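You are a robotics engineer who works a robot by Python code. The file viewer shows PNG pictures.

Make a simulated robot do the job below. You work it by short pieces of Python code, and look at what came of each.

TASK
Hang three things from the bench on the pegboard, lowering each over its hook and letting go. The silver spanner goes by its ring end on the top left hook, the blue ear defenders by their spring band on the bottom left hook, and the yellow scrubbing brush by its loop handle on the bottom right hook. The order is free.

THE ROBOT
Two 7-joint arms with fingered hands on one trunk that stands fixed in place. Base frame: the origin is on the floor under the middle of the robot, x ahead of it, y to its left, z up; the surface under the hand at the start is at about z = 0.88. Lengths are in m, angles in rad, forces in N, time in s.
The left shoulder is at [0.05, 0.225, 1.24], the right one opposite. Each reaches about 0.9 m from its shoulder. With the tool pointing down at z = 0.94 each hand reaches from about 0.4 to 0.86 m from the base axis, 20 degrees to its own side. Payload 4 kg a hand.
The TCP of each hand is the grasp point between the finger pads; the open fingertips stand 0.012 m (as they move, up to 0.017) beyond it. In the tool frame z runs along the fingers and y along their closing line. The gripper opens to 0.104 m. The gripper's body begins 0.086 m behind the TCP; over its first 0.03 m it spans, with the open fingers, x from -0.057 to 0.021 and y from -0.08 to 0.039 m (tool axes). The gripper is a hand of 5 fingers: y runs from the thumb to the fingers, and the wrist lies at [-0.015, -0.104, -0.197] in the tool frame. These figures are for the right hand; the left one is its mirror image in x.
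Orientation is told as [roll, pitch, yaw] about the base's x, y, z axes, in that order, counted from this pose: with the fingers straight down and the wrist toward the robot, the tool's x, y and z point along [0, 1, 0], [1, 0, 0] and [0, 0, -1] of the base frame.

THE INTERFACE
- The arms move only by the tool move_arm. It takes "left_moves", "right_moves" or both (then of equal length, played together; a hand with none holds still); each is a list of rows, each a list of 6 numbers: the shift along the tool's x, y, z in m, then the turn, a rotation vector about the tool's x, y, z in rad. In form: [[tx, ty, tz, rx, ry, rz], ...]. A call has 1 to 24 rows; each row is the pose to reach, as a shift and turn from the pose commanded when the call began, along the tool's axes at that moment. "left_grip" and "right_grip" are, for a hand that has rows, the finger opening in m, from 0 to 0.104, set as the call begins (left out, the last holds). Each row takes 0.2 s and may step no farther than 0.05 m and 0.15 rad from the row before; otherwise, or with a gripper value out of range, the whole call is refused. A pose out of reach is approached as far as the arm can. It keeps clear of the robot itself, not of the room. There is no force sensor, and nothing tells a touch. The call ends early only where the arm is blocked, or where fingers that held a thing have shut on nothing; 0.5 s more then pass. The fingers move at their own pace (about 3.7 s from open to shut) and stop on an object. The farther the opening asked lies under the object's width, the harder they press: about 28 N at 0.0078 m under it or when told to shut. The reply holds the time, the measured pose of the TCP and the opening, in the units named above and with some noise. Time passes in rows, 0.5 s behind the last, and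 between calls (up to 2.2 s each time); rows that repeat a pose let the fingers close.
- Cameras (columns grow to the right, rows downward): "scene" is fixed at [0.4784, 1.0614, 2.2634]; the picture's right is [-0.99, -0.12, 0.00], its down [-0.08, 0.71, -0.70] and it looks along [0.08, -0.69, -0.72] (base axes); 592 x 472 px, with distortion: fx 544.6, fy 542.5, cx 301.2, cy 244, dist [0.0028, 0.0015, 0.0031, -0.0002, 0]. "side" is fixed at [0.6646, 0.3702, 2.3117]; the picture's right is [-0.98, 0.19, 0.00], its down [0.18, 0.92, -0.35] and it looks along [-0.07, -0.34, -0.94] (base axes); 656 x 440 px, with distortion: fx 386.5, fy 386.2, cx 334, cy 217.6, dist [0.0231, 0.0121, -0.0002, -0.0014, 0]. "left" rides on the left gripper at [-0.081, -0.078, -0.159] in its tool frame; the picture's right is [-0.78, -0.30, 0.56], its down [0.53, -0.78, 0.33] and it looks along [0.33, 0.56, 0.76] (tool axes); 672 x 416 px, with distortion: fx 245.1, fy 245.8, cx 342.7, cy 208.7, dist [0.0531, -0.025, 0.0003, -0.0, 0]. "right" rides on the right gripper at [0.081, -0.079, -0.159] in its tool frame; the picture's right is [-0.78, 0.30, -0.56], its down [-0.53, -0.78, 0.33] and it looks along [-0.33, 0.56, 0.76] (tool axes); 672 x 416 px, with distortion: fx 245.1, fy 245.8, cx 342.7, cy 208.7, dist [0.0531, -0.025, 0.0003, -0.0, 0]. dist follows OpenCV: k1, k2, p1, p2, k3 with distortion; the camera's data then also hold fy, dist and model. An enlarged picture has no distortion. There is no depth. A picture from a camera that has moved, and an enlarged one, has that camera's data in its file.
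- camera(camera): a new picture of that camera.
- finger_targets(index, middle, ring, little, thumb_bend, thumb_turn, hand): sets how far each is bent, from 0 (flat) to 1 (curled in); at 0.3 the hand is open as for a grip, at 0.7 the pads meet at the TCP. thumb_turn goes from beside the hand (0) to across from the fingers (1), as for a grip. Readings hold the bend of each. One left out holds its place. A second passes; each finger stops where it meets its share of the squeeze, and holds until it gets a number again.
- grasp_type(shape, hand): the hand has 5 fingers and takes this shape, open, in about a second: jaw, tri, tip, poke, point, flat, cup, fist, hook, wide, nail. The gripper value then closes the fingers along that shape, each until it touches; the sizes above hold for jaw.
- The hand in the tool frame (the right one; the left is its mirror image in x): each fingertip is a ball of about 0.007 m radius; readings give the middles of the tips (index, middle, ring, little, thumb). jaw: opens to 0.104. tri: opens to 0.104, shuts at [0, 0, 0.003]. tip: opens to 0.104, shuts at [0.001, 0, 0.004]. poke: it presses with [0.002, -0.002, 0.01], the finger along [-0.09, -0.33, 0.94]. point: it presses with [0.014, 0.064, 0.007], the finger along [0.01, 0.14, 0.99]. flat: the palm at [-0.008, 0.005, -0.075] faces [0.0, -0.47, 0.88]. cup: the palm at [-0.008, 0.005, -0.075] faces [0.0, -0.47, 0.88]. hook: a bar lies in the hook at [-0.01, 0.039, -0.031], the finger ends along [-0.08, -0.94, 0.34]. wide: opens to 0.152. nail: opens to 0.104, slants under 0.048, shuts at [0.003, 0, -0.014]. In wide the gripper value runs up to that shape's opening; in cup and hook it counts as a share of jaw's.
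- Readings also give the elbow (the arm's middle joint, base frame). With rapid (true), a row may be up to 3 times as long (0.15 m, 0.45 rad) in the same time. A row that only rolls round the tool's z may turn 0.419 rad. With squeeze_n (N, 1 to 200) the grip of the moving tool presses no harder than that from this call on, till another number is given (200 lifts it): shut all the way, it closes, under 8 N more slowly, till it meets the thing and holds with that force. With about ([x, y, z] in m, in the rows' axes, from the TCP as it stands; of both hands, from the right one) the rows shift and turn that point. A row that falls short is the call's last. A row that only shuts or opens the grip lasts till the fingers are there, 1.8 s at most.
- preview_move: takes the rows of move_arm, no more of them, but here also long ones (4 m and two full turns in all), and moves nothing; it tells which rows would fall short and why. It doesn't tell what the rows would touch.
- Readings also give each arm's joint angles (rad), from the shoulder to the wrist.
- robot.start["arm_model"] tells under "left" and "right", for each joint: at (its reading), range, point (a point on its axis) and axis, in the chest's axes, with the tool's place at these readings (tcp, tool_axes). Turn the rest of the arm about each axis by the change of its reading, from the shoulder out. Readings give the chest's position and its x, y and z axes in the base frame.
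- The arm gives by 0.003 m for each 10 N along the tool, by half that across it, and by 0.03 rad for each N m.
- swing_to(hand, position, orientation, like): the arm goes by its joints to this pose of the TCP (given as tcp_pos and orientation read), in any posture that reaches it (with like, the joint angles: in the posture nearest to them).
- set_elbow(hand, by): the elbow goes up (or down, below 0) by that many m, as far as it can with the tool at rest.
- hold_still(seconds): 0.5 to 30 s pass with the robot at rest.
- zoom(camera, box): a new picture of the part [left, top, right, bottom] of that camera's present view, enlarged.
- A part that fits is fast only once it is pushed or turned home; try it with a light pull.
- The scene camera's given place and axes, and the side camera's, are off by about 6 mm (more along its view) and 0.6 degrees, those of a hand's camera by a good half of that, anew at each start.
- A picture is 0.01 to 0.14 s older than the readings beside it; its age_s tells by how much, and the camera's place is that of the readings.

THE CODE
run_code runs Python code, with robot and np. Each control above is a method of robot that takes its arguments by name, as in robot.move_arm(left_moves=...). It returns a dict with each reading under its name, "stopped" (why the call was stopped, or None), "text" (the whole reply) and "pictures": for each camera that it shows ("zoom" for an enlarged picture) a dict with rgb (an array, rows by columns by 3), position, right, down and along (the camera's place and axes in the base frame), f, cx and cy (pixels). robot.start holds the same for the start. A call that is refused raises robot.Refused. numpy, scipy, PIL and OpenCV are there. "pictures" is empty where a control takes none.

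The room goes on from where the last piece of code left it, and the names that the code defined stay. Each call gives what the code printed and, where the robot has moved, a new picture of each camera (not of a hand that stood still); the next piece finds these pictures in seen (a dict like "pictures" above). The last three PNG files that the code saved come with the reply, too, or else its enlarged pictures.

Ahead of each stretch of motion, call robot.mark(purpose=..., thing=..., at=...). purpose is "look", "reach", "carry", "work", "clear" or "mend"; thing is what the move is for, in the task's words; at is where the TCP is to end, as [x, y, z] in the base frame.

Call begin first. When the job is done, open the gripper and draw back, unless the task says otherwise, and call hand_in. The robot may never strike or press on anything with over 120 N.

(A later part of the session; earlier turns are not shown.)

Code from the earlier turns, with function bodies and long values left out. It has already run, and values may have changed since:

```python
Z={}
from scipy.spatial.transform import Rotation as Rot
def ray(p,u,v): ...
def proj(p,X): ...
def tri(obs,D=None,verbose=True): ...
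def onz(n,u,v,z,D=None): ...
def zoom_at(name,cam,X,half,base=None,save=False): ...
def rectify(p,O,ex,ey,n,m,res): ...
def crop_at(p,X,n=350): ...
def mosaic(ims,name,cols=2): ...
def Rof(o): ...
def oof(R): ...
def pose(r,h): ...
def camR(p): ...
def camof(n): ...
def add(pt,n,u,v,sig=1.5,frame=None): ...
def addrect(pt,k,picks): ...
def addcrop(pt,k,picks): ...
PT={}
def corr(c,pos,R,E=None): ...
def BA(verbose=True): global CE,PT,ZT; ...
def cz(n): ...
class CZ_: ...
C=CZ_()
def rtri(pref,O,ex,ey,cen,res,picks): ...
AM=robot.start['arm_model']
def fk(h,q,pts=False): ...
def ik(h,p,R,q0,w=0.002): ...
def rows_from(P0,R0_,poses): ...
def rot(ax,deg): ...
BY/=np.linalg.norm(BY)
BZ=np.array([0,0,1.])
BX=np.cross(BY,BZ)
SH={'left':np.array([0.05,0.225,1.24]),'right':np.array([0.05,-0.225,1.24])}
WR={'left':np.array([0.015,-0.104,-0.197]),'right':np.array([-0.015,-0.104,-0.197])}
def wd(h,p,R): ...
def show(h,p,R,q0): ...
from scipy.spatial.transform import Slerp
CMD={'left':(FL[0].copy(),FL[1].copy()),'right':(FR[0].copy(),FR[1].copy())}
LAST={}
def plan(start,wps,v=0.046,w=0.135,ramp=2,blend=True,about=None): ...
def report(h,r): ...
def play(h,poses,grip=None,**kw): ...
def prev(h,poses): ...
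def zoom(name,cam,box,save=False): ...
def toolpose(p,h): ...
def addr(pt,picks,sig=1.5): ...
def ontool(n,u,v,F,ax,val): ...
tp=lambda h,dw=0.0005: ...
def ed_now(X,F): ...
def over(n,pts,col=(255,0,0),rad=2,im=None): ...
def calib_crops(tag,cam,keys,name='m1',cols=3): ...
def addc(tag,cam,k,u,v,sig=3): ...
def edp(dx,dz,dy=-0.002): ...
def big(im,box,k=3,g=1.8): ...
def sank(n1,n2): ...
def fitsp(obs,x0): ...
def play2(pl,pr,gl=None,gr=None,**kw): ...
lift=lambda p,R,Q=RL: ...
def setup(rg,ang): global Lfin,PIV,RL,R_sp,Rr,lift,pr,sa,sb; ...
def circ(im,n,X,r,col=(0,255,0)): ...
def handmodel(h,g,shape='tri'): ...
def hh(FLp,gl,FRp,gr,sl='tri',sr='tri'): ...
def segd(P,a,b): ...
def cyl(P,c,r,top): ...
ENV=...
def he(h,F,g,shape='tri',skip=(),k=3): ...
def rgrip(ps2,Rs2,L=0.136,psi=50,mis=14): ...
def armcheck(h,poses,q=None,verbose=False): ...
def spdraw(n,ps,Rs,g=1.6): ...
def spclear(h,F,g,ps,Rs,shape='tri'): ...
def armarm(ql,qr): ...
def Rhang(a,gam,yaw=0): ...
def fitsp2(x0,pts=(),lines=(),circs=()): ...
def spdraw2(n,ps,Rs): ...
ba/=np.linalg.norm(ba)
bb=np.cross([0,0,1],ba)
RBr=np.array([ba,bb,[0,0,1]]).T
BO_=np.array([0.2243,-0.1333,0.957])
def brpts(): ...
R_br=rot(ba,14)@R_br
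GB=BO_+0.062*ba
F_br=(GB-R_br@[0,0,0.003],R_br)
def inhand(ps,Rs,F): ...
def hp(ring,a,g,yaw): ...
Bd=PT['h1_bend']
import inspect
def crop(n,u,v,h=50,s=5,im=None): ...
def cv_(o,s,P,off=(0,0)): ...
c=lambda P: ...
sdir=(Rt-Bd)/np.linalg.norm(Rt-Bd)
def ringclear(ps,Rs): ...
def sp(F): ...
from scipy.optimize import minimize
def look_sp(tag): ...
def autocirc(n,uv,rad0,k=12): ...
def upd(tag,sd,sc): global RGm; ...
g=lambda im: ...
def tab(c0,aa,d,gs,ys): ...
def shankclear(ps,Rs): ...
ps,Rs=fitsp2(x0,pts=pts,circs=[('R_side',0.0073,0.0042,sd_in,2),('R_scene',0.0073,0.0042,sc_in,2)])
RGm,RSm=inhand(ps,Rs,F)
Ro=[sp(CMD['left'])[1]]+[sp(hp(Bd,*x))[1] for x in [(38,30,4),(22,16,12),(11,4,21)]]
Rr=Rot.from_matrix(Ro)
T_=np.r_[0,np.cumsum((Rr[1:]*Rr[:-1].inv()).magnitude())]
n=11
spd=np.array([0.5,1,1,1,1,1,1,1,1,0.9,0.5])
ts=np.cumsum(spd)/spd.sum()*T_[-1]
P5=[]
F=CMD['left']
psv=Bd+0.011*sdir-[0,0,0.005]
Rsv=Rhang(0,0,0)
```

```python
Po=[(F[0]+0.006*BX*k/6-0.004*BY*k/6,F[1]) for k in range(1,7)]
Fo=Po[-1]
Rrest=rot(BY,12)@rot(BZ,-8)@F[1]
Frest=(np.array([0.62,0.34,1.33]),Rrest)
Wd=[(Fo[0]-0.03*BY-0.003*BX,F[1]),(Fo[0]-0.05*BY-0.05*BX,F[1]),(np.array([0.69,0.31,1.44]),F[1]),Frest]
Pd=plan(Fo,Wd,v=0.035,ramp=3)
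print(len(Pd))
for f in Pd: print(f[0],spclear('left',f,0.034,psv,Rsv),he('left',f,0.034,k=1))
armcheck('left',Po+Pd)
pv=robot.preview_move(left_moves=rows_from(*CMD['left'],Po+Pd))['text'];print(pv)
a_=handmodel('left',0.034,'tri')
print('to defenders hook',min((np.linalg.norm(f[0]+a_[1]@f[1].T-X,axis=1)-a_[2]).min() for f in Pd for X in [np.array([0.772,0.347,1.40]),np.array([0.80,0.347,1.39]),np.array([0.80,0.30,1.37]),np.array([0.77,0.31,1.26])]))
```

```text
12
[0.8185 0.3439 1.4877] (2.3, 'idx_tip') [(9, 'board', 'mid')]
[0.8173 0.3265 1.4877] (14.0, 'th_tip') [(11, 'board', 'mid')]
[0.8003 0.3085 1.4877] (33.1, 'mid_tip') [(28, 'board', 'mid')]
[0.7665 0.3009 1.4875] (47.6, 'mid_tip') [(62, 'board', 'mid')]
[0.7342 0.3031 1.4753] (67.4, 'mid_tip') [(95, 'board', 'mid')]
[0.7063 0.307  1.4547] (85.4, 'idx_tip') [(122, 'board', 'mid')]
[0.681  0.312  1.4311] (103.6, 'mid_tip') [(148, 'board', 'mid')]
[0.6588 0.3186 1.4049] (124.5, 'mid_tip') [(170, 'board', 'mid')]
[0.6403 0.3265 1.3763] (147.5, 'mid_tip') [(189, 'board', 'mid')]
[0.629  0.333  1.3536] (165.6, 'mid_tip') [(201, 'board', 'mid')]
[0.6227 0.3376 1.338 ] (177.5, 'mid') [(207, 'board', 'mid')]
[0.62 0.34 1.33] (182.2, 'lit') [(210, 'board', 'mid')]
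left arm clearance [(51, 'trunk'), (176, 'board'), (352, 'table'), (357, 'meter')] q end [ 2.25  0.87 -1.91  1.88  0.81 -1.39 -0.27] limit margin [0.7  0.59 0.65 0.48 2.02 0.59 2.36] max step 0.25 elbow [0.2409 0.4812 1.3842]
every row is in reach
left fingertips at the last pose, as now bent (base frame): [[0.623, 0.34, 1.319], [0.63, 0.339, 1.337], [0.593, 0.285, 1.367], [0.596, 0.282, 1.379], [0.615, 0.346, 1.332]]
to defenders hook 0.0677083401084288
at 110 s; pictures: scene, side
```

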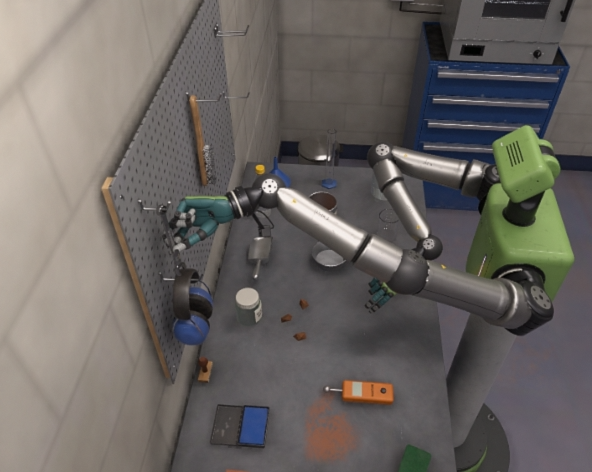

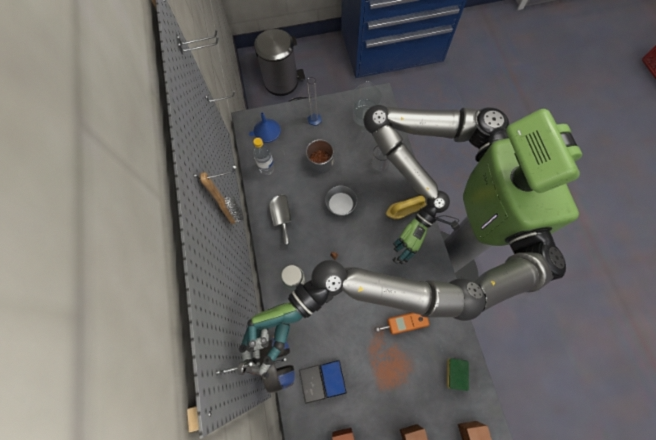

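```python
robot.mark(purpose='clear',thing='silver spanner',at=[float(x) for x in Frest[0]])
Po=[(F[0]+0.006*BX*k/4-0.004*BY*k/4,F[1]) for k in range(1,5)]
r=play('left',Po,grip=0.034)
if r['left_finger_gap']>0.025 and not r['stopped']:
    r=play('left',Pd)
X=np.array([0.826,0.349,1.50])
zoom_at('T_side','side',X,42);zoom_at('T_scene','scene',X,55);zoom_at('T2_scene','scene',psv,16);zoom_at('T2_side','side',psv,14)
mosaic([Z[n]['rgb'] for n in ['T_side','T_scene','T2_side','T2_scene']],'m1')
```

```text
t 111.6 stopped None | tcp [0.8189 0.3515 1.489 ] dp mm [ 0.3 -1.1  1.3] dr [ 2.4893 -1.7094  0.6922] gap 0.029
  q [2.086, 0.22, -1.824, 0.513, 0.843, -0.965, -0.648] elbow [0.3523, 0.2818, 1.4058] bend [0.57, 0.57, 0.97, 0.98, 0.59, 1.0]
  tips [[-0.0085, 0.0236, 0.0039], [0.0088, 0.0239, 0.0041], [0.0252, -0.0068, -0.0594], [0.037, -0.008, -0.0636], [0.0003, -0.0239, 0.0033]]
t 114.5 stopped None | tcp [0.6175 0.3399 1.3285] dp mm [-2.5 -0.1 -1.5] dr [ 2.3257 -2.0408  0.2338] gap 0.0314
  q [2.286, 0.867, -1.963, 1.894, 0.822, -1.375, -0.248] elbow [0.2338, 0.4789, 1.3935] bend [0.57, 0.57, 0.95, 0.96, 0.58, 1.0]
  tips [[-0.0085, 0.0236, 0.0039], [0.0088, 0.0239, 0.0041], [0.0251, -0.0069, -0.0561], [0.0372, -0.0076, -0.0613], [0.0003, -0.0253, 0.0028]]
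at 115 s; pictures: scene, left, side, m1.png
```

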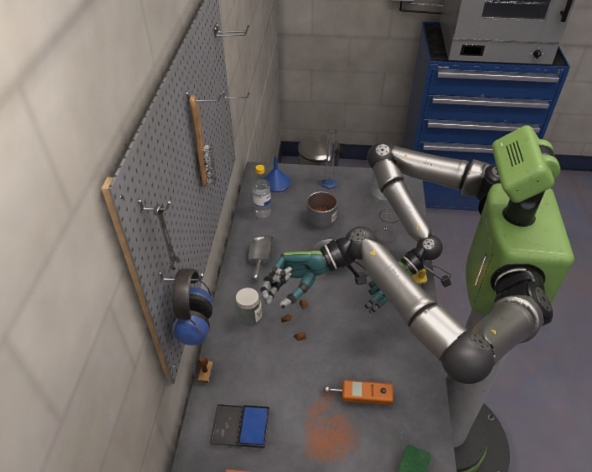

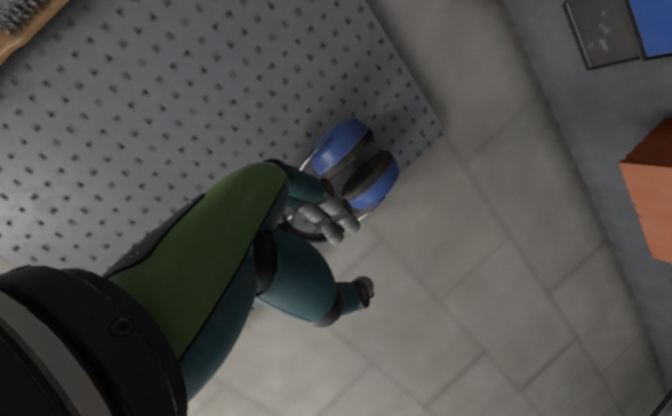

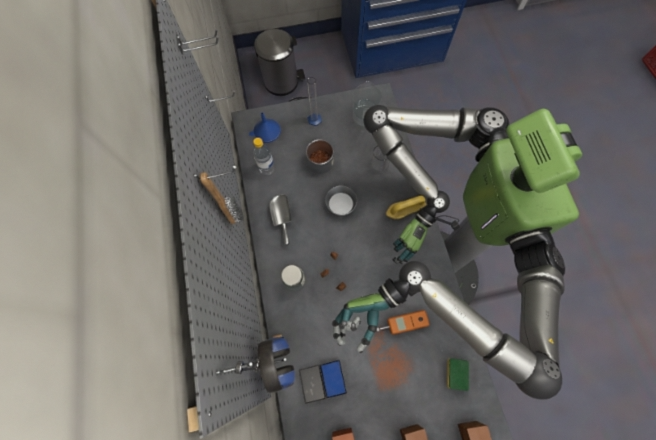

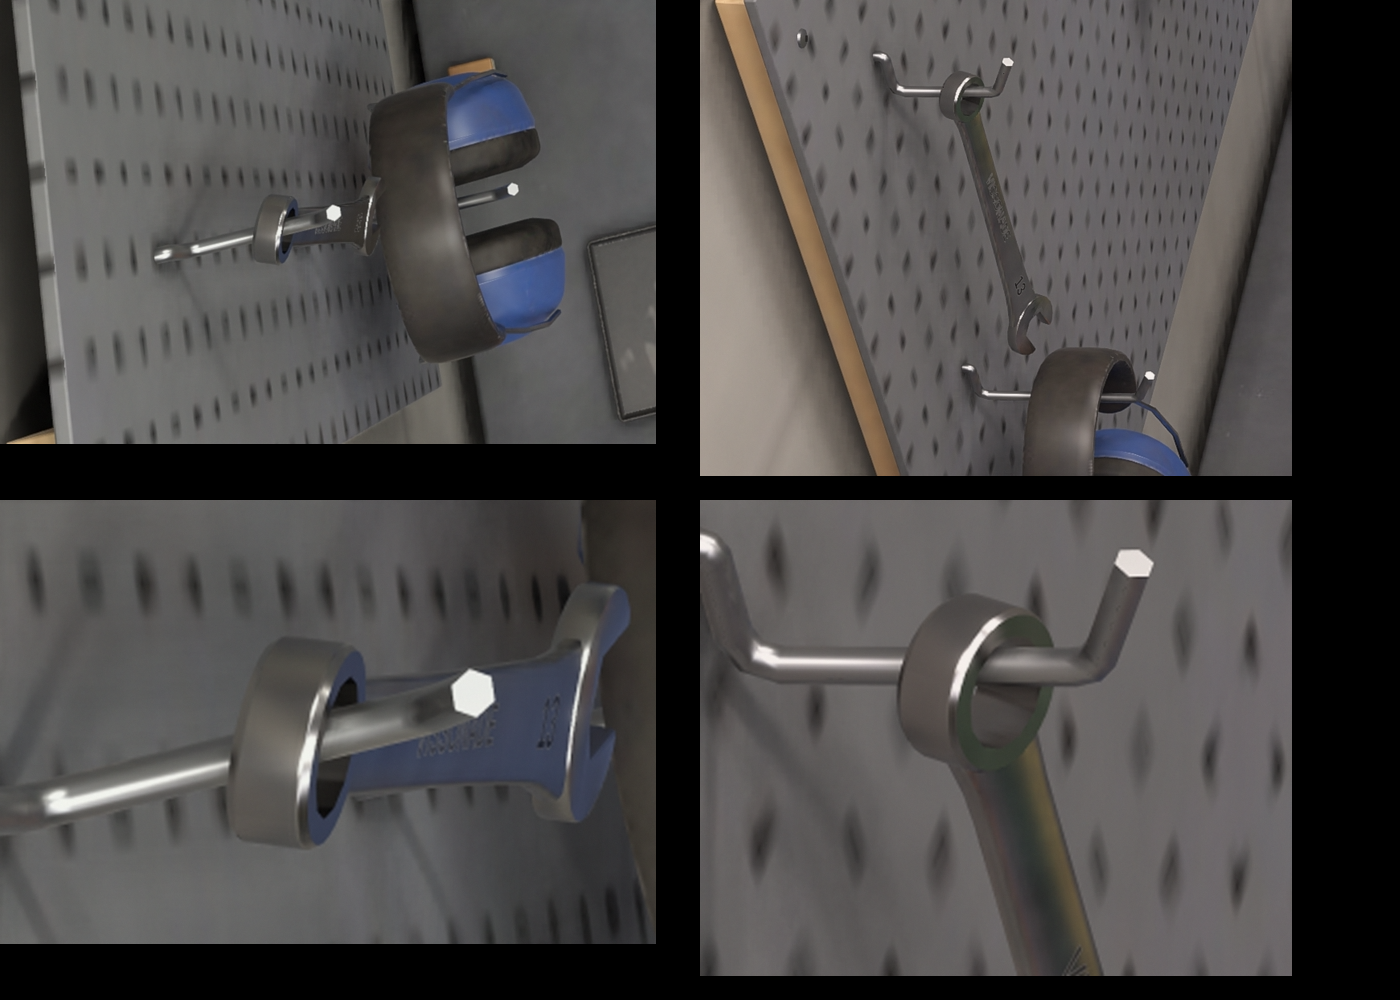

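```python
Xb=BO_+0.06*ba-[0,0,0.03]
zoom_at('U_side','side',Xb,24);zoom_at('U_scene','scene',Xb,30)
H3=np.array(PT['h3_bend'])
zoom_at('U2_scene','scene',H3+[0.02,0,-0.03],50);zoom_at('U2_side','side',H3+[0.02,0,-0.03],45)
mosaic([Z[n]['rgb'] for n in ['U_side','U_scene','U2_side','U2_scene']],'m1')
print([k for k in Z.keys()])
print(ENV.keys()); print(F_br,R_br,GB)
```

```text
['sp_side', 'ed_side', 'br_side', 'sp_scene', 'ed_scene', 'br_scene', 'pb_scene', 'pb_side', 'pb_left', 'h1_scene', 'h2_scene', 'h12_side', 'h3_scene', 'h3_side', 'h3_right', 'h1_left', 'h2_left', 'sp_left', 'sp_right', 'ed_right', 'br_right', 'lcd_scene', 'lcd_side', 'lcd_left', 'lcd_right', 'lid_scene', 'lid_side', 'lid_left', 'lid_right', 'stain_scene', 'stain_side', 'stain_left', 'stain_right', 'scratch_scene', 'scratch_side', 'scratch_left', 'scratch_right', 'sponge_scene', 'sponge_side', 'sponge_left', 'shard_scene', 'shard_side', 'shard_left', 'shard_right', 'spots_scene', 'spots_side', 'spots_left', 'spots_right', 'cap_scene', 'cap_side', 'cap_right', 'jar_scene', 'jar_side', 'jar_left', 'jar_right', 'sTL_scene', 'sTL_side', 'sTL_left', 'sBL_scene', 'sBL_side', 'sBL_left', 'sBL_right', 'sTR_scene', 'sTR_side', 'sTR_right', 'sBR_scene', 'sBR_side', 'sBR_right', 'hm_scene', 'hm_side', 'hm_right', 'hd_scene', 'hd_side', 'hd_right', 'lh_scene', 'lh_side', 'lh_left', 'lt_left', 'rh_scene', 'rh_side', 'rh_right', 'rt_right', 'ed_left', 'gl_scene', 'gl_side', 'gl_right', 'a1_scene', 'a1_side', 'a1_left', 'a2_left', 'a3_left', 'a4_left', 'a5_left', 'a6_left', 'b1_left', 'b1_scene', 'c1_left', 'c1_scene', 'c2_left', 'c2_scene', 'd1_scene', 'd1_side', 'd1_left', 'd2_left', 'dsBL_left', 'dh3_root_left', 'dhd_left', 'dhm_left', 'dh1_tip_left', 'dh2_tip_left', 'e1_scene', 'e1_side', 'e1_left', 'f1_scene',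 'f1_side', 'fh3_tip_left', 'fh3_root_left', 'fh1_tip_left', 'fh1_bend_left', 'fh1_root_left', 'fsBL_left', 'gT_scratch_left', 'gjaw1_left', 'gjaw2_left', 'gcap_left', 'gsBR_left', 'gT_spots_left', 'g1_left', 'g2_left', 'h_left', 'h3_left', 'i_left', 'i_side', 'i_scene', 'j_left', 'j_side', 'j_scene', 'j2_left', 'k_left', 'k2_left', 'k2_side', 'k2_scene', 'k3_left', 'k3_side', 'k3_scene', 'k4_left', 'k4_side', 'k4_scene', 'k4_right', 'k5_left', 'l_left', 'l_side', 'l_scene', 'm_left', 'n_right', 'n_side', 'n_scene', 'n_left', 'o_right', 'p_right', 'p2_right', 'p_scene', 'p_left', 'q_right', 'q2_right', 'q_scene', 'q_left', 'r_right', 'r2_right', 'r_scene', 'r_left', 's_right', 't0_right', 't_right', 't2_right', 't_scene', 't_left', 'u2_right', 'u_scene', 'u_left', 'v_right', 'v_left', 'w_right', 'w_left', 'w_scene', 'x_right', 'x_left', 'x_scene', 'y_right', 'y2_right', 'y_scene', 'y_left', 'y3_left', 'z_side', 'z_scene', 'z_left', 'z_right', 'A_side', 'A_scene', 'A_left', 'A_right', 'A2_scene', 'A2_side', 'B_side', 'B_scene', 'B_left', 'B_right', 'C_side', 'C_scene', 'C_left', 'C_right', 'D_side', 'D_scene', 'D_left', 'D_right', 'E_side', 'E_scene', 'E_left', 'E_right', 'F_side', 'F_scene', 'F_left', 'F_right', 'G_side', 'G_scene', 'G_left', 'G_right', 'H0_left', 'H_scene', 'H_left', 'H_right', 'I_scene', 'I_left', 'I_right', 'I_side', 'br2_side', 'J_scene', 'J_side', 'J_left', 'J2_left', 'J3_left', 'K_scene', 'K_side', 'K_left', 'K2_left', 'L_side', 'L_scene', 'M_side', 'M_scene', 'M_left', 'M2_side', 'N_side', 'N_scene', 'N2_left', 'N2_side', 'N2_scene', 'N3_side', 'O_side', 'O_scene', 'O2_left', 'O2_side', 'O2_scene', 'O3_side', 'P_side', 'P_scene', 'P2_left', 'P2_side', 'P2_scene', 'P3_left', 'Q_side', 'Q_scene', 'Q_left', 'Q2_scene', 'Q3_left', 'R_side', 'R_scene',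 'R_left', 'R2_left', 'R2_side', 'R2_scene', 'S_side', 'S_scene', 'S_left', 'S2_left', 'S2_side', 'S2_scene', 'T_side', 'T_scene', 'T2_scene', 'T2_side', 'U_side', 'U_scene', 'U2_scene', 'U2_side']
dict_keys(['table', 'trunk', 'brush', 'beaker', 'jug', 'bowl', 'tin', 'meter', 'board', 'bottle'])
(array([ 0.2857, -0.1247,  0.9599]), array([[-0.9887, -0.1457, -0.0363],
       [-0.1502,  0.9593,  0.2392],
       [ 0.    ,  0.2419, -0.9703]])) [[-0.9887 -0.1457 -0.0363]
 [-0.1502  0.9593  0.2392]
 [ 0.      0.2419 -0.9703]] [ 0.2856 -0.124   0.957 ]
at 115 s; pictures: m1.png
```

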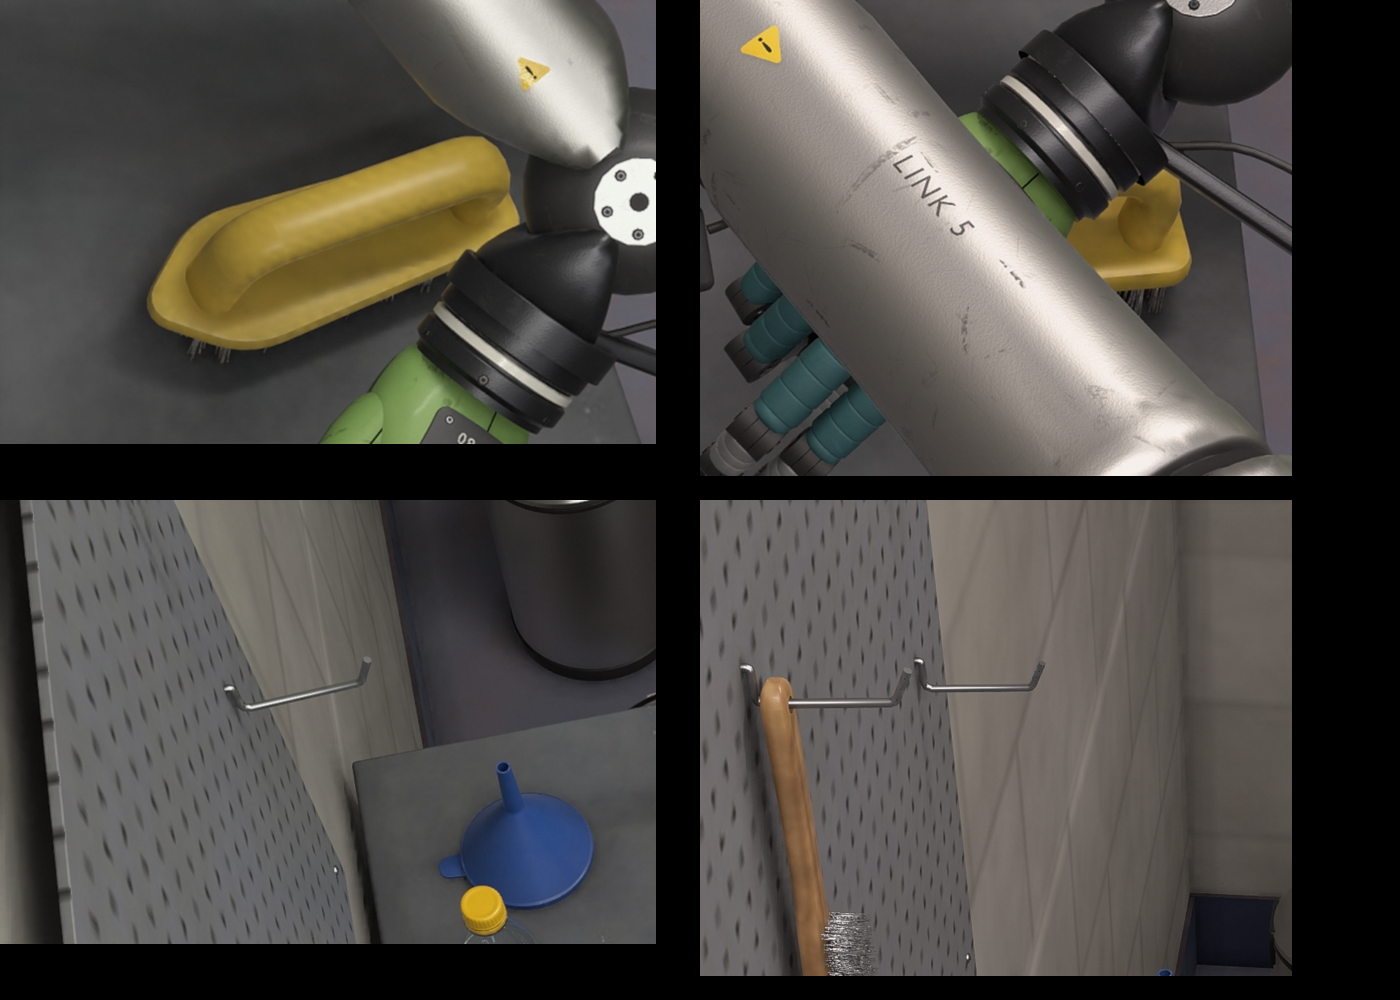

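```python
import types
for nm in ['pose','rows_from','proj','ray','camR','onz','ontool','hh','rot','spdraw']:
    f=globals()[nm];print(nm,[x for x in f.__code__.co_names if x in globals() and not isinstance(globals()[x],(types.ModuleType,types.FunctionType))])
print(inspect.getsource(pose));print(type(C));
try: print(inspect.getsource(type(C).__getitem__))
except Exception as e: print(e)
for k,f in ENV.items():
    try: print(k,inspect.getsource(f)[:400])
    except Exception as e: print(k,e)
mosaic([Z[n]['rgb'] for n in ['br_side','br_scene','br_right','br2_side']],'m1')
```

```text
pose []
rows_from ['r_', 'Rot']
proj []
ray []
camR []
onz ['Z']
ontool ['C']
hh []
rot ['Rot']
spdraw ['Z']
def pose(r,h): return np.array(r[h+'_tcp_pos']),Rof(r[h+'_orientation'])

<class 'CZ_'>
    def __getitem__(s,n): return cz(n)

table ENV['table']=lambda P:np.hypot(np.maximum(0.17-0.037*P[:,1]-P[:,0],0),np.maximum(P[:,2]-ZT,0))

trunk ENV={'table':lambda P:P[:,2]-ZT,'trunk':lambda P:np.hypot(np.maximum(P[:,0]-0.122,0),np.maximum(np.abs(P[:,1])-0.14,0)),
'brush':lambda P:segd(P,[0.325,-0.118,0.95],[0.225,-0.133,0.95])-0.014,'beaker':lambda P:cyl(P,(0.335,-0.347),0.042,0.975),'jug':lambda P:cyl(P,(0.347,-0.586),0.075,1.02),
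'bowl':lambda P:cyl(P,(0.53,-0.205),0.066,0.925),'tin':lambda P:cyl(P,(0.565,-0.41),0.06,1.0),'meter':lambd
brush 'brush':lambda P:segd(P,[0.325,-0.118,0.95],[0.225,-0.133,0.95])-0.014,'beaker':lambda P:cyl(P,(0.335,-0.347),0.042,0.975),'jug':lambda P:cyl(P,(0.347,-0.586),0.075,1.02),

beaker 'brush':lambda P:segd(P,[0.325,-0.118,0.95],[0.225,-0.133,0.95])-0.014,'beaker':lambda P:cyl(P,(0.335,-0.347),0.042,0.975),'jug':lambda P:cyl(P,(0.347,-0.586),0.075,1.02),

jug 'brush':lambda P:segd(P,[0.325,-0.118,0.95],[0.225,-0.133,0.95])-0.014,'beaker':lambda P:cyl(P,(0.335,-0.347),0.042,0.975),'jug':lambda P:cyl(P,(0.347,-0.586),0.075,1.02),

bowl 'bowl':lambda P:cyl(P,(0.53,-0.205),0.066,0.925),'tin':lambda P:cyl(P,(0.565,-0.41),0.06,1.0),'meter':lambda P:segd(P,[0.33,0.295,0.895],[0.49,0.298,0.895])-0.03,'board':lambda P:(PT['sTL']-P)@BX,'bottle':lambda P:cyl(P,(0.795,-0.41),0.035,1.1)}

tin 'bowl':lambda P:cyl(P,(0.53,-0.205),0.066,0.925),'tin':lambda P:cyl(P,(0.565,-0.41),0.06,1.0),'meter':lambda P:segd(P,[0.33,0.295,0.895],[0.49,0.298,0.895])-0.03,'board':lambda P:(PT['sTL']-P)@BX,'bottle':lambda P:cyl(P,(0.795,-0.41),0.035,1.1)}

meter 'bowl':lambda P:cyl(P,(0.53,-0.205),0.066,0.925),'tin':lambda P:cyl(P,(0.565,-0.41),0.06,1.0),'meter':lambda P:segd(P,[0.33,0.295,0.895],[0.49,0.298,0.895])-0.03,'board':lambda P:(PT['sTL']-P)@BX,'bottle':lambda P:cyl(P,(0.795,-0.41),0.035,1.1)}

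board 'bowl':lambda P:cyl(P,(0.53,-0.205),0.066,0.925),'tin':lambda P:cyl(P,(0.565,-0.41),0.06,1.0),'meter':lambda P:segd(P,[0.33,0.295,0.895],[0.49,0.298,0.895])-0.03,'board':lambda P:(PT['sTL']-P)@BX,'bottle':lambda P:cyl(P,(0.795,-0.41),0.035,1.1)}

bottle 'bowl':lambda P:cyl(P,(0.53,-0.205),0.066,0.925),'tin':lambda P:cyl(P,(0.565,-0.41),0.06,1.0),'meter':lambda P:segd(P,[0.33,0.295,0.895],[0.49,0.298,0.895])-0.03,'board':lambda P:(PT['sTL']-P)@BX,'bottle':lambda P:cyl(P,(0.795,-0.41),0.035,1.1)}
at 115 s; pictures: m1.png
```

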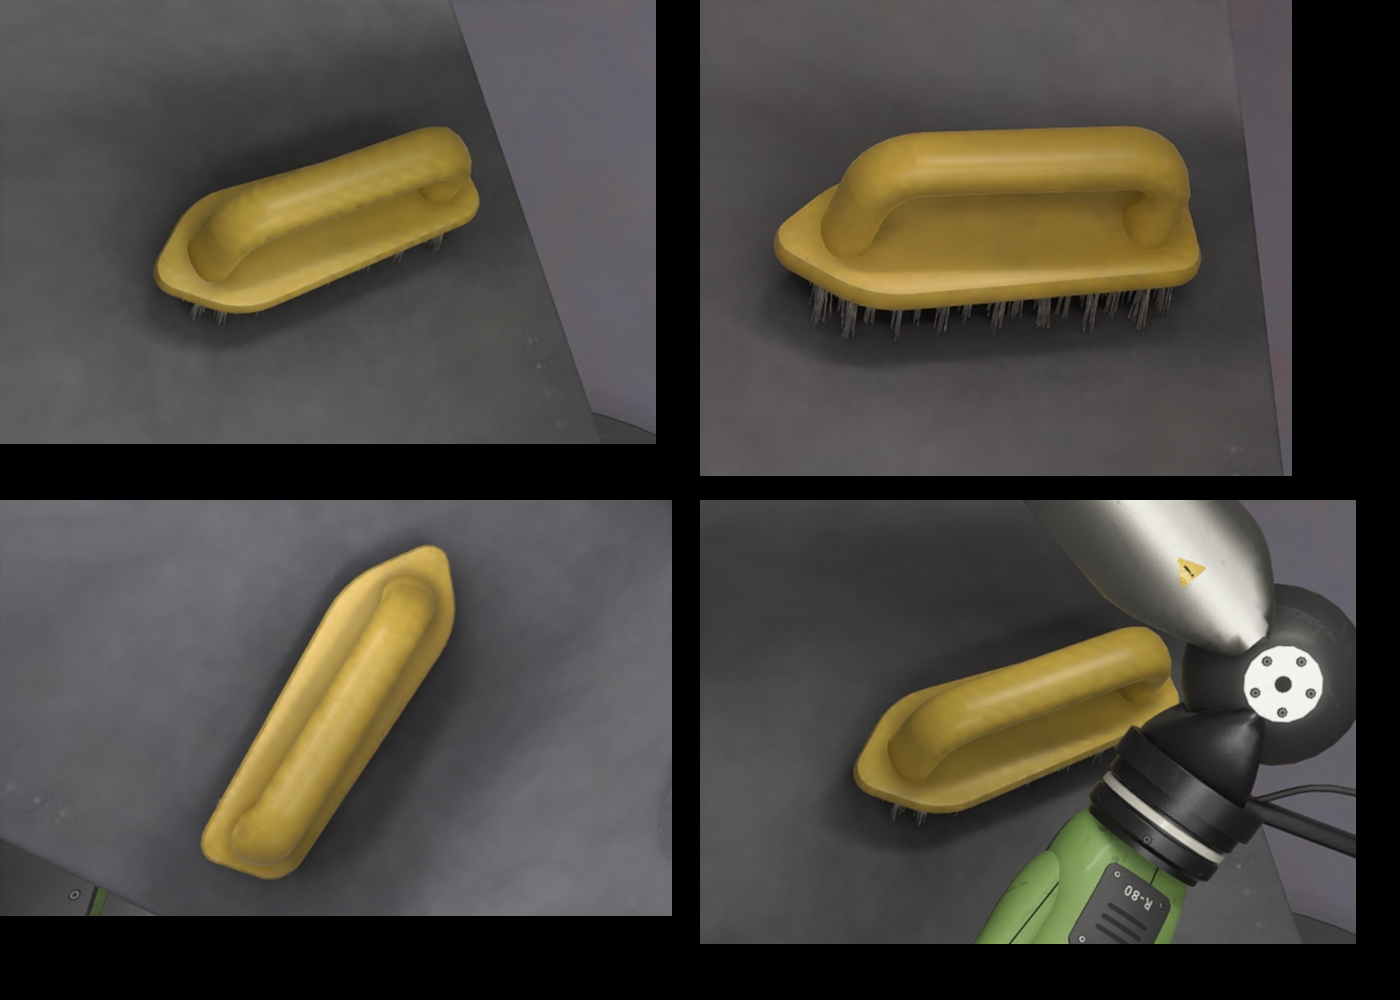

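```python
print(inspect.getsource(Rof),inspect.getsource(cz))
R0=np.array([[0,1,0],[1,0,0],[0,0,-1.]])
print(Rot.from_matrix(pose(LAST['left'],'left')[1]@CMD['left'][1].T).as_rotvec(),pose(LAST['left'],'right'),CMD['right'])
qr=np.array(LAST['left']['right_joint angles']);print(qr,fk('right',qr,True)[2],AM['right']['range'])
for q4 in (2.4,2.45,2.5):
    q=qr.copy();q[3]=q4;print(q4,wd('right',*fk('right',q)))
print(RBr,ba,bb)
Rg0=np.array([-ba,bb,[0,0,-1.]]).T;print(np.linalg.det(Rg0))
def Fgrasp(s=0.064,tilt=0,pitch=0,zb=0.002):
    R=rot(ba,tilt)@rot(bb,pitch)@Rg0;return BO_+s*ba-R@[0,0,zb],R
for t_,p_ in [(0,0),(3,3),(0,5),(14,0),(4,5)]: print(t_,p_,wd('right',*Fgrasp(0.064,t_,p_)),Fgrasp(0.064,t_,p_)[0]+Fgrasp(0.064,t_,p_)[1]@WR['right'])
Fg=Fgrasp(0.064,3,4)
for q0_ in ([1.6,1.0,-2,2.4,0.16,0.6,1.3],[1.0,1.0,-1.5,2.4,0.16,0.6,1.3],[0.5,0.8,-1.0,2.4,0.16,0.9,1.3],[1.6,1.0,-2,2.4,1.5,-0.8,0],[2.0,1.0,-2.3,2.4,1.5,-0.8,0],[1.0,1.0,-1.5,2.4,1.5,-0.8,0],[1.6,1.0,-2,2.4,-1.5,-0.8,2.5]): show('right',*Fg,np.array(q0_))
```

```text
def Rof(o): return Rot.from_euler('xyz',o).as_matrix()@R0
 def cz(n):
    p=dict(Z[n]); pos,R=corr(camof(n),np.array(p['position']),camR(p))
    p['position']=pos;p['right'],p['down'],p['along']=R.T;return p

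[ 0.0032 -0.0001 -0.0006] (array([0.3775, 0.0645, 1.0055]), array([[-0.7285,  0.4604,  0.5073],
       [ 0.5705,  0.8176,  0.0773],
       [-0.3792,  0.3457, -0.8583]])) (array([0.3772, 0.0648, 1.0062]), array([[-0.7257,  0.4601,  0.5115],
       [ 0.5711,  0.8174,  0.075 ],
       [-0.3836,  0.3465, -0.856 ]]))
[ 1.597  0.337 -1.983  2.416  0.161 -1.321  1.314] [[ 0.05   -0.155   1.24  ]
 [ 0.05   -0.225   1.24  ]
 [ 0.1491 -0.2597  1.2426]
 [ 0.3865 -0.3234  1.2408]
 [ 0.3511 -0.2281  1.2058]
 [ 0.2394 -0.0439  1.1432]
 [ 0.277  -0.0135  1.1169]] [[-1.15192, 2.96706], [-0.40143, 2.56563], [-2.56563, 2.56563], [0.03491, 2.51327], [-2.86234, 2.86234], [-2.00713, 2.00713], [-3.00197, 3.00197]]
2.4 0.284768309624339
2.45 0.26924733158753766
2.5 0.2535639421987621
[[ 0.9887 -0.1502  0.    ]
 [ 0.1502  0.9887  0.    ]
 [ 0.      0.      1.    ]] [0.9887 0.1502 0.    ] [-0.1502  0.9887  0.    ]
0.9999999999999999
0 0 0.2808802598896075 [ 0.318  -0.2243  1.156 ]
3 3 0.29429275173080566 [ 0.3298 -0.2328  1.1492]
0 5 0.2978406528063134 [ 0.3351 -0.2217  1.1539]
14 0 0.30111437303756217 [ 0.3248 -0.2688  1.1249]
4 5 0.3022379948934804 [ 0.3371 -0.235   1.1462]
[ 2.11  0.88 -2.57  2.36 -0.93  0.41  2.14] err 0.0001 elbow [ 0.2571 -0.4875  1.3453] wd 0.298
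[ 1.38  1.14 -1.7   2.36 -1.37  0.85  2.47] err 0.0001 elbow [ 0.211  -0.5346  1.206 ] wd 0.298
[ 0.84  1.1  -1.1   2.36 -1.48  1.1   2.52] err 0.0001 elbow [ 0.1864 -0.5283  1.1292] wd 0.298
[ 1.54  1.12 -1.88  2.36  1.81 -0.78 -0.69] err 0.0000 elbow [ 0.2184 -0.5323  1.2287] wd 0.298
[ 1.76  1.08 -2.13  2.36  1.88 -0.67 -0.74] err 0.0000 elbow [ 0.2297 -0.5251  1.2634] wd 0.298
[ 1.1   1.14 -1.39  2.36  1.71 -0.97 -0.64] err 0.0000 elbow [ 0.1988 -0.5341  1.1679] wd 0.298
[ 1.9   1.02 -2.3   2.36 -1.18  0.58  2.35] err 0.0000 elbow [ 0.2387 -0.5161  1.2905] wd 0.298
at 115 s; pictures: none, as the robot has not moved
```

```python
Fpre=(Fg[0]+[0,0,0.04],Fg[1])
qb=show('right',*Fpre,np.array([1.54,1.12,-1.88,2.36,1.81,-0.78,-0.69]))
qa=show('right',*Fpre,np.array([1.54,1.12,-1.88,2.36,-1.3,0.78,2.45]))
for nm,qe in (('a',qa),('b',qb)):
    print(nm)
    for s in np.linspace(0,1,11):
        q=qr+(qe-qr)*s;f=fk('right',q);print(np.round(f[0],3),np.round(f[1][:,2],2),he('right',f,0.05,k=3))
B3=np.array(PT['h3_bend']);T3=np.array(PT['h3_tip']);R3=np.array(PT['h3_root'])
# brush frame: origin BO_, axes ba,bb,up
def Rbr_hang(yaw,lean=0,roll=0):
    return rot(BZ,yaw)@rot(BY,lean)@rot(BX,roll)@np.array([BZ,BX,BY]).T
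BG=Fg[1].T@(BO_-Fg[0]);BR=Fg[1].T@RBr
def hb(X,loc,yaw,lean=0,roll=0):
    Rb=Rbr_hang(yaw,lean,roll);R=Rb@BR.T;return np.array(X)-Rb@loc-R@BG,R
for yaw in (0,5,10,15,20):
    f=hb(B3+0.02*BX,np.array([0.11,0,-0.025]),yaw);print(yaw,f[0],he('right',f,0.05,k=1),end=' ');show('right',*f,np.array([1.7,0.5,-1.8,0.7,0.8,-1.1,-0.5]))
```

```text
[ 1.62  1.14 -1.82  2.39  1.9  -0.85 -0.66] err 0.0000 elbow [ 0.2124 -0.5357  1.2428] wd 0.288
[ 1.62  1.14 -1.83  2.39 -1.24  0.85  2.48] err 0.0000 elbow [ 0.2125 -0.5356  1.2433] wd 0.288
a
[0.377 0.065 1.004] [ 0.51  0.08 -0.86] [(42, 'trunk', 'cam'), (102, 'table', 'th_tip'), (138, 'brush', 'th')]
[0.375 0.09  1.03 ] [ 0.46  0.3  -0.84] [(49, 'trunk', 'cam'), (123, 'table', 'th_tip'), (148, 'brush', 'wrist')]
[0.367 0.104 1.057] [ 0.39  0.47 -0.79] [(53, 'trunk', 'cam'), (147, 'table', 'th_tip'), (151, 'brush', 'wrist')]
[0.353 0.108 1.08 ] [ 0.3   0.6  -0.74] [(56, 'trunk', 'cam'), (152, 'brush', 'wrist'), (168, 'table', 'th_tip')]
[0.336 0.102 1.095] [ 0.21  0.68 -0.71] [(59, 'trunk', 'cam'), (154, 'brush', 'wrist'), (181, 'table', 'th_tip')]
[0.317 0.087 1.098] [ 0.11  0.7  -0.71] [(63, 'trunk', 'cam'), (156, 'brush', 'wrist'), (185, 'table', 'th_tip')]
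[0.3   0.062 1.09 ] [ 0.02  0.66 -0.75] [(67, 'trunk', 'cam'), (153, 'brush', 'wrist'), (179, 'table', 'th_tip')]
[0.287 0.029 1.073] [-0.04  0.57 -0.82] [(73, 'trunk', 'cam'), (134, 'brush', 'th'), (163, 'table', 'th_tip')]
[ 0.282 -0.013  1.049] [-0.07  0.43 -0.9 ] [(84, 'trunk', 'cam'), (94, 'brush', 'th_tip'), (143, 'table', 'th_tip')]
[ 0.282 -0.064  1.022] [-0.08  0.25 -0.96] [(45, 'brush', 'th_tip'), (100, 'trunk', 'cam'), (122, 'table', 'th_tip')]
[ 0.288 -0.124  0.999] [-0.08  0.04 -1.  ] [(31, 'brush', 'th_tip'), (106, 'table', 'th_tip'), (116, 'trunk', 'cam')]
b
[0.377 0.065 1.004] [ 0.51  0.08 -0.86] [(42, 'trunk', 'cam'), (102, 'table', 'th_tip'), (138, 'brush', 'th')]
[0.382 0.026 0.984] [ 0.46 -0.07 -0.89] [(53, 'trunk', 'cam'), (87, 'table', 'th_tip'), (99, 'brush', 'th')]
[ 0.38  -0.01   0.968] [ 0.39 -0.19 -0.9 ] [(60, 'trunk', 'cam'), (64, 'brush', 'th'), (73, 'table', 'idx_tip')]
[ 0.372 -0.043  0.957] [ 0.32 -0.27 -0.91] [(34, 'brush', 'th_tip'), (57, 'table', 'idx_tip'), (65, 'trunk', 'cam')]
[ 0.36 -0.07  0.95] [ 0.24 -0.32 -0.92] [(9, 'brush', 'th_tip'), (48, 'table', 'idx_tip'), (67, 'trunk', 'cam')]
[ 0.345 -0.092  0.948] [ 0.17 -0.33 -0.93] [(-7, 'brush', 'th_tip'), (45, 'table', 'idx_tip'), (70, 'trunk', 'cam')]
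[ 0.329 -0.108  0.95 ] [ 0.1  -0.31 -0.94] [(0, 'brush', 'th_tip'), (48, 'table', 'idx_tip'), (73, 'trunk', 'cam')]
[ 0.314 -0.118  0.957] [ 0.03 -0.26 -0.96] [(8, 'brush', 'mid_tip'), (56, 'table', 'idx_tip'), (77, 'trunk', 'cam')]
[ 0.302 -0.123  0.967] [-0.02 -0.19 -0.98] [(7, 'brush', 'mid_tip'), (69, 'table', 'mid_tip'), (87, 'trunk', 'cam')]
[ 0.292 -0.125  0.981] [-0.06 -0.08 -0.99] [(16, 'brush', 'mid_tip'), (86, 'table', 'mid_tip'), (101, 'trunk', 'cam')]
[ 0.288 -0.124  0.999] [-0.08  0.04 -1.  ] [(31, 'brush', 'th_tip'), (106, 'table', 'th_tip'), (116, 'trunk', 'cam')]
0 [ 0.8353 -0.3591  1.336 ] [(0, 'board', 'mid')] [ 1.81  0.07 -1.94  0.33  0.53 -1.08 -0.12] err 0.0001 elbow [ 0.3919 -0.2318  1.3173] wd 0.678
5 [ 0.833  -0.3593  1.336 ] [(5, 'board', 'mid')] [ 1.85  0.23 -1.88  0.63  0.46 -1.13 -0.08] err 0.0000 elbow [ 0.3831 -0.2866  1.3302] wd 0.659
10 [ 0.8307 -0.3597  1.336 ] [(11, 'board', 'mid')] [ 1.86  0.33 -1.83  0.8   0.41 -1.11 -0.07] err 0.0000 elbow [ 0.374  -0.3218  1.3325] wd 0.642
15 [ 0.8284 -0.3603  1.336 ] [(17, 'board', 'mid')] [ 1.86  0.42 -1.79  0.93  0.38 -1.07 -0.09] err 0.0000 elbow [ 0.3645 -0.3504  1.3307] wd 0.626
20 [ 0.8262 -0.3611  1.336 ] [(21, 'board', 'mid')] [ 1.86  0.5  -1.74  1.03  0.36 -1.02 -0.11] err 0.0000 elbow [ 0.3548 -0.375   1.3265] wd 0.612
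at 115 s; pictures: none, as the robot has not moved
```

```python
def pathb(s,mix):
    f=fk('right',qr+(qb-qr)*s);A=CMD['right']
    Rl=Slerp([0,1],Rot.from_matrix([A[1],Fpre[1]]))(s).as_matrix()
    R=Slerp([0,1],Rot.from_matrix([Rl,f[1]]))(mix).as_matrix()
    w=f[0]+f[1]@WR['right'];p=w-R@WR['right'];p[2]=A[0][2]+(Fpre[0][2]-A[0][2])*s+0.012*np.sin(np.pi*s)
    for _ in range(5):
        w=p+R@WR['right']-SH['right'];need=0.281+0.007*s+0.004*np.sin(np.pi*s)-np.linalg.norm(w)
        h_=w*[1,1,0];p=p+h_/np.linalg.norm(h_)*need
    return p,R
for mix in (0.5,0.75):
    Wb=[pathb(s,mix) for s in np.linspace(0.1,0.9,9)]+[Fpre]
    Pb=plan(CMD['right'],Wb,v=0.035,w=0.11)
    print(mix,len(Pb))
    for f in Pb: print(np.round(f[0],3),round(wd('right',*f),3),he('right',f,0.05,k=2),hh(CMD['left'],0.034,f,0.05))
    armcheck('right',Pb,q=qr,verbose=True)
    print(robot.preview_move(right_moves=rows_from(*CMD['right'],Pb))['text'])
```

```text
0.5 12
[0.381 0.06  1.007] 0.28 [(48, 'trunk', 'cam'), (106, 'table', 'th_tip')] (np.float64(244.8), 'cam', 'palm')
[0.385 0.05  1.009] 0.283 [(56, 'trunk', 'cam'), (109, 'table', 'th_tip')] (np.float64(245.1), 'cam', 'palm')
[0.387 0.032 1.011] 0.284 [(66, 'trunk', 'cam'), (115, 'table', 'th_tip')] (np.float64(249.8), 'cam', 'palm')
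[0.385 0.012 1.013] 0.286 [(73, 'trunk', 'cam'), (103, 'brush', 'th_tip')] (np.float64(258.0), 'cam', 'palm')
[ 0.379 -0.008  1.014] 0.287 [(79, 'trunk', 'cam'), (87, 'brush', 'th_tip')] (np.float64(269.2), 'cam', 'palm')
[ 0.37  -0.028  1.015] 0.288 [(71, 'brush', 'th_tip'), (83, 'trunk', 'cam')] (np.float64(283.2), 'cam', 'palm')
[ 0.357 -0.047  1.014] 0.289 [(56, 'brush', 'th_tip'), (85, 'trunk', 'cam')] (np.float64(299.5), 'cam', 'palm')
[ 0.342 -0.067  1.012] 0.289 [(43, 'brush', 'th_tip'), (87, 'trunk', 'cam')] (np.float64(318.1), 'cam', 'palm')
[ 0.325 -0.086  1.009] 0.289 [(35, 'brush', 'th_tip'), (90, 'trunk', 'cam')] (np.float64(339.0), 'cam', 'palm')
[ 0.307 -0.105  1.005] 0.288 [(31, 'brush', 'th_tip'), (100, 'trunk', 'cam')] (np.float64(362.4), 'cam', 'palm')
[ 0.294 -0.117  1.001] 0.288 [(31, 'brush', 'th_tip'), (108, 'table', 'th_tip')] (np.float64(379.5), 'cam', 'palm')
[ 0.288 -0.124  0.999] 0.288 [(31, 'brush', 'th_tip'), (106, 'table', 'th_tip')] (np.float64(388.4), 'cam', 'palm')
right arm clearance [(69, 'trunk'), (159, 'brush'), (183, 'beaker'), (206, 'jug')] q end [ 1.91  1.09 -2.15  2.39  2.01 -0.71 -0.74] limit margin [0.87 0.76 0.34 0.1  0.86 0.73 1.72] max step 0.32 elbow [ 0.221  -0.527   1.2893]
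[[ 1.63  0.35 -1.98  2.41  0.22 -1.28  1.29]
 [ 1.69  0.39 -1.97  2.41  0.32 -1.2   1.23]
 [ 1.77  0.44 -1.99  2.4   0.48 -1.08  1.13]
 [ 1.86  0.5  -2.01  2.4   0.64 -0.95  1.  ]
 [ 1.94  0.55 -2.06  2.39  0.81 -0.82  0.85]
 [ 2.02  0.6  -2.13  2.39  0.99 -0.69  0.67]
 [ 2.08  0.65 -2.19  2.39  1.21 -0.59  0.42]
 [ 2.09  0.73 -2.22  2.39  1.46 -0.55  0.1 ]
 [ 2.05  0.84 -2.2   2.39  1.69 -0.59 -0.21]
 [ 1.98  0.96 -2.17  2.39  1.87 -0.65 -0.48]
 [ 1.94  1.05 -2.16  2.39  1.96 -0.69 -0.66]
 [ 1.91  1.09 -2.15  2.39  2.01 -0.71 -0.74]]
every row is in reach
right fingertips at the last pose, as now bent (base frame): [[0.273, -0.093, 0.997], [0.291, -0.091, 0.996], [0.318, -0.129, 1.053], [0.329, -0.129, 1.058], [0.292, -0.156, 0.995]]
0.75 14
[0.381 0.06  1.007] 0.28 [(47, 'trunk', 'cam'), (106, 'table', 'th_tip')] (np.float64(245.2), 'cam', 'palm')
[0.386 0.049 1.008] 0.282 [(55, 'trunk', 'cam'), (109, 'table', 'th_tip')] (np.float64(245.9), 'cam', 'palm')
[0.389 0.031 1.01 ] 0.283 [(63, 'trunk', 'cam'), (114, 'table', 'th_tip')] (np.float64(250.4), 'cam', 'palm')
[0.39  0.011 1.012] 0.285 [(71, 'trunk', 'cam'), (103, 'brush', 'th_tip')] (np.float64(258.0), 'cam', 'palm')
[ 0.386 -0.01   1.013] 0.286 [(76, 'trunk', 'cam'), (88, 'brush', 'th_tip')] (np.float64(268.3), 'cam', 'palm')
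[ 0.379 -0.03   1.014] 0.287 [(74, 'brush', 'th_tip'), (80, 'trunk', 'cam')] (np.float64(280.5), 'cam', 'palm')
[ 0.37  -0.049  1.015] 0.288 [(62, 'brush', 'th_tip'), (83, 'trunk', 'cam')] (np.float64(294.5), 'cam', 'palm')
[ 0.357 -0.067  1.014] 0.288 [(52, 'brush', 'th_tip'), (84, 'trunk', 'cam')] (np.float64(309.2), 'cam', 'palm')
[ 0.343 -0.083  1.013] 0.289 [(45, 'brush', 'th_tip'), (86, 'trunk', 'cam')] (np.float64(324.8), 'cam', 'palm')
[ 0.329 -0.096  1.011] 0.289 [(41, 'brush', 'th_tip'), (88, 'trunk', 'cam')] (np.float64(340.7), 'cam', 'palm')
[ 0.314 -0.108  1.007] 0.289 [(38, 'brush', 'th_tip'), (94, 'trunk', 'cam')] (np.float64(356.7), 'cam', 'palm')
[ 0.3   -0.117  1.003] 0.289 [(35, 'brush', 'th_tip'), (104, 'trunk', 'cam')] (np.float64(372.7), 'cam', 'palm')
[ 0.292 -0.122  1.001] 0.288 [(33, 'brush', 'th_tip'), (108, 'table', 'th_tip')] (np.float64(383.3), 'cam', 'palm')
[ 0.288 -0.124  0.999] 0.288 [(31, 'brush', 'th_tip'), (106, 'table', 'th_tip')] (np.float64(388.4), 'cam', 'palm')
right arm clearance [(69, 'trunk'), (159, 'brush'), (183, 'beaker'), (198, 'jug')] q end [ 1.85  1.1  -2.08  2.39  1.98 -0.74 -0.72] limit margin [0.92 0.75 0.43 0.1  0.88 0.71 1.71] max step 0.23 elbow [ 0.219  -0.5297  1.2788]
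[[ 1.63  0.35 -1.98  2.41  0.22 -1.29  1.29]
 [ 1.68  0.37 -1.97  2.41  0.32 -1.24  1.23]
 [ 1.76  0.41 -1.98  2.4   0.47 -1.16  1.14]
 [ 1.83  0.45 -2.    2.4   0.62 -1.07  1.03]
 [ 1.9   0.5  -2.02  2.4   0.77 -0.98  0.9 ]
 [ 1.97  0.55 -2.06  2.39  0.94 -0.88  0.75]
 [ 2.02  0.61 -2.09  2.39  1.11 -0.81  0.56]
 [ 2.05  0.67 -2.12  2.39  1.29 -0.75  0.35]
 [ 2.05  0.74 -2.13  2.39  1.47 -0.73  0.12]
 [ 2.02  0.83 -2.13  2.38  1.63 -0.73 -0.11]
 [ 1.98  0.92 -2.11  2.39  1.76 -0.74 -0.32]
 [ 1.92  1.01 -2.1   2.39  1.88 -0.75 -0.52]
 [ 1.88  1.07 -2.09  2.39  1.95 -0.74 -0.65]
 [ 1.85  1.1  -2.08  2.39  1.98 -0.74 -0.72]]
every row is in reach
right fingertips at the last pose, as now bent (base frame): [[0.273, -0.093, 0.997], [0.291, -0.091, 0.996], [0.318, -0.129, 1.053], [0.329, -0.129, 1.058], [0.292, -0.156, 0.995]]
at 115 s; pictures: scene, side
```

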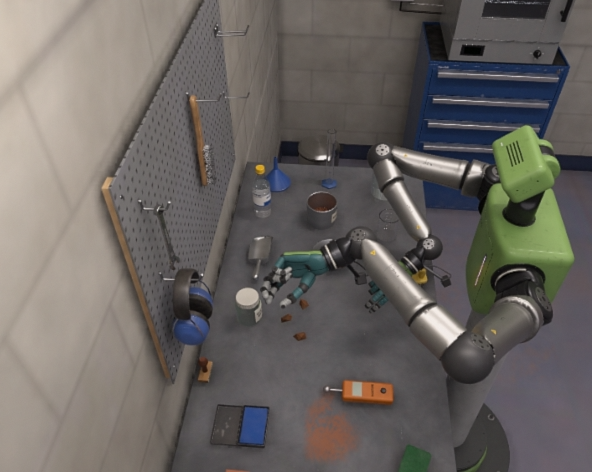

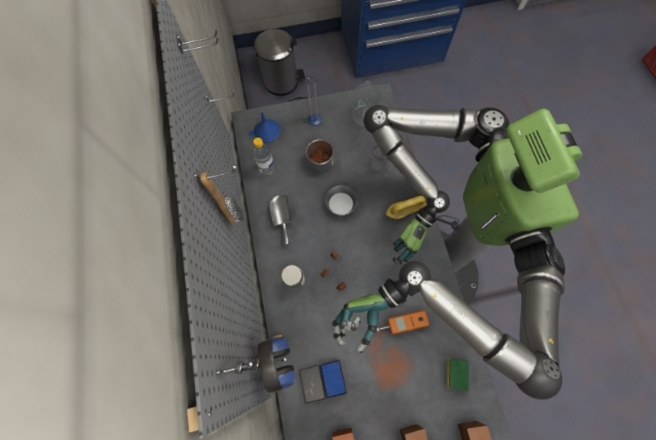

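```python
Pb=plan(CMD['right'],[pathb(s,0.55) for s in np.linspace(0.1,0.9,9)]+[Fpre],v=0.035,w=0.11)
robot.mark(purpose='reach',thing='yellow scrubbing brush',at=[float(x) for x in Fg[0]])
r=play('right',Pb)
def brpts(O,Rb):
    P=[]
    for s in (0.02,0.04,0.064,0.085):
        P+=[[s,0.01375*np.cos(t),0.0085*np.sin(t)] for t in np.linspace(0,2*np.pi,25)]
    return O+np.array(P)@Rb.T
zoom('V_right','right',[250,120,470,300]);zoom_at('V_side','side',Xb,30);zoom_at('V_scene','scene',Xb,36);zoom('V2_right','right',[0,0,672,416])
mosaic([over(n,brpts(BO_,RBr),(255,0,0),1.3) for n in ['V_right','V_side','V_scene','V2_right']],'m1')
```

```text
t 117.6 stopped None | tcp [ 0.2873 -0.1243  0.998 ] dp mm [-0.4 -0.5 -1. ] dr [ 0.0005  0.0013 -0.0005] gap 0.0494
  q [1.916, 1.091, -2.155, 2.391, 2.005, -0.714, -0.738] elbow [0.2201, -0.527, 1.2901] bend [0.5, 0.51, 0.95, 0.96, 0.5, 1.0]
  tips [[0.0093, 0.032, 0.0047], [-0.0086, 0.0323, 0.0037], [-0.0255, -0.0076, -0.0558], [-0.0363, -0.008, -0.0617], [0.0003, -0.0328, 0.0035]]
at 118 s; pictures: scene, right, side, m1.png
```

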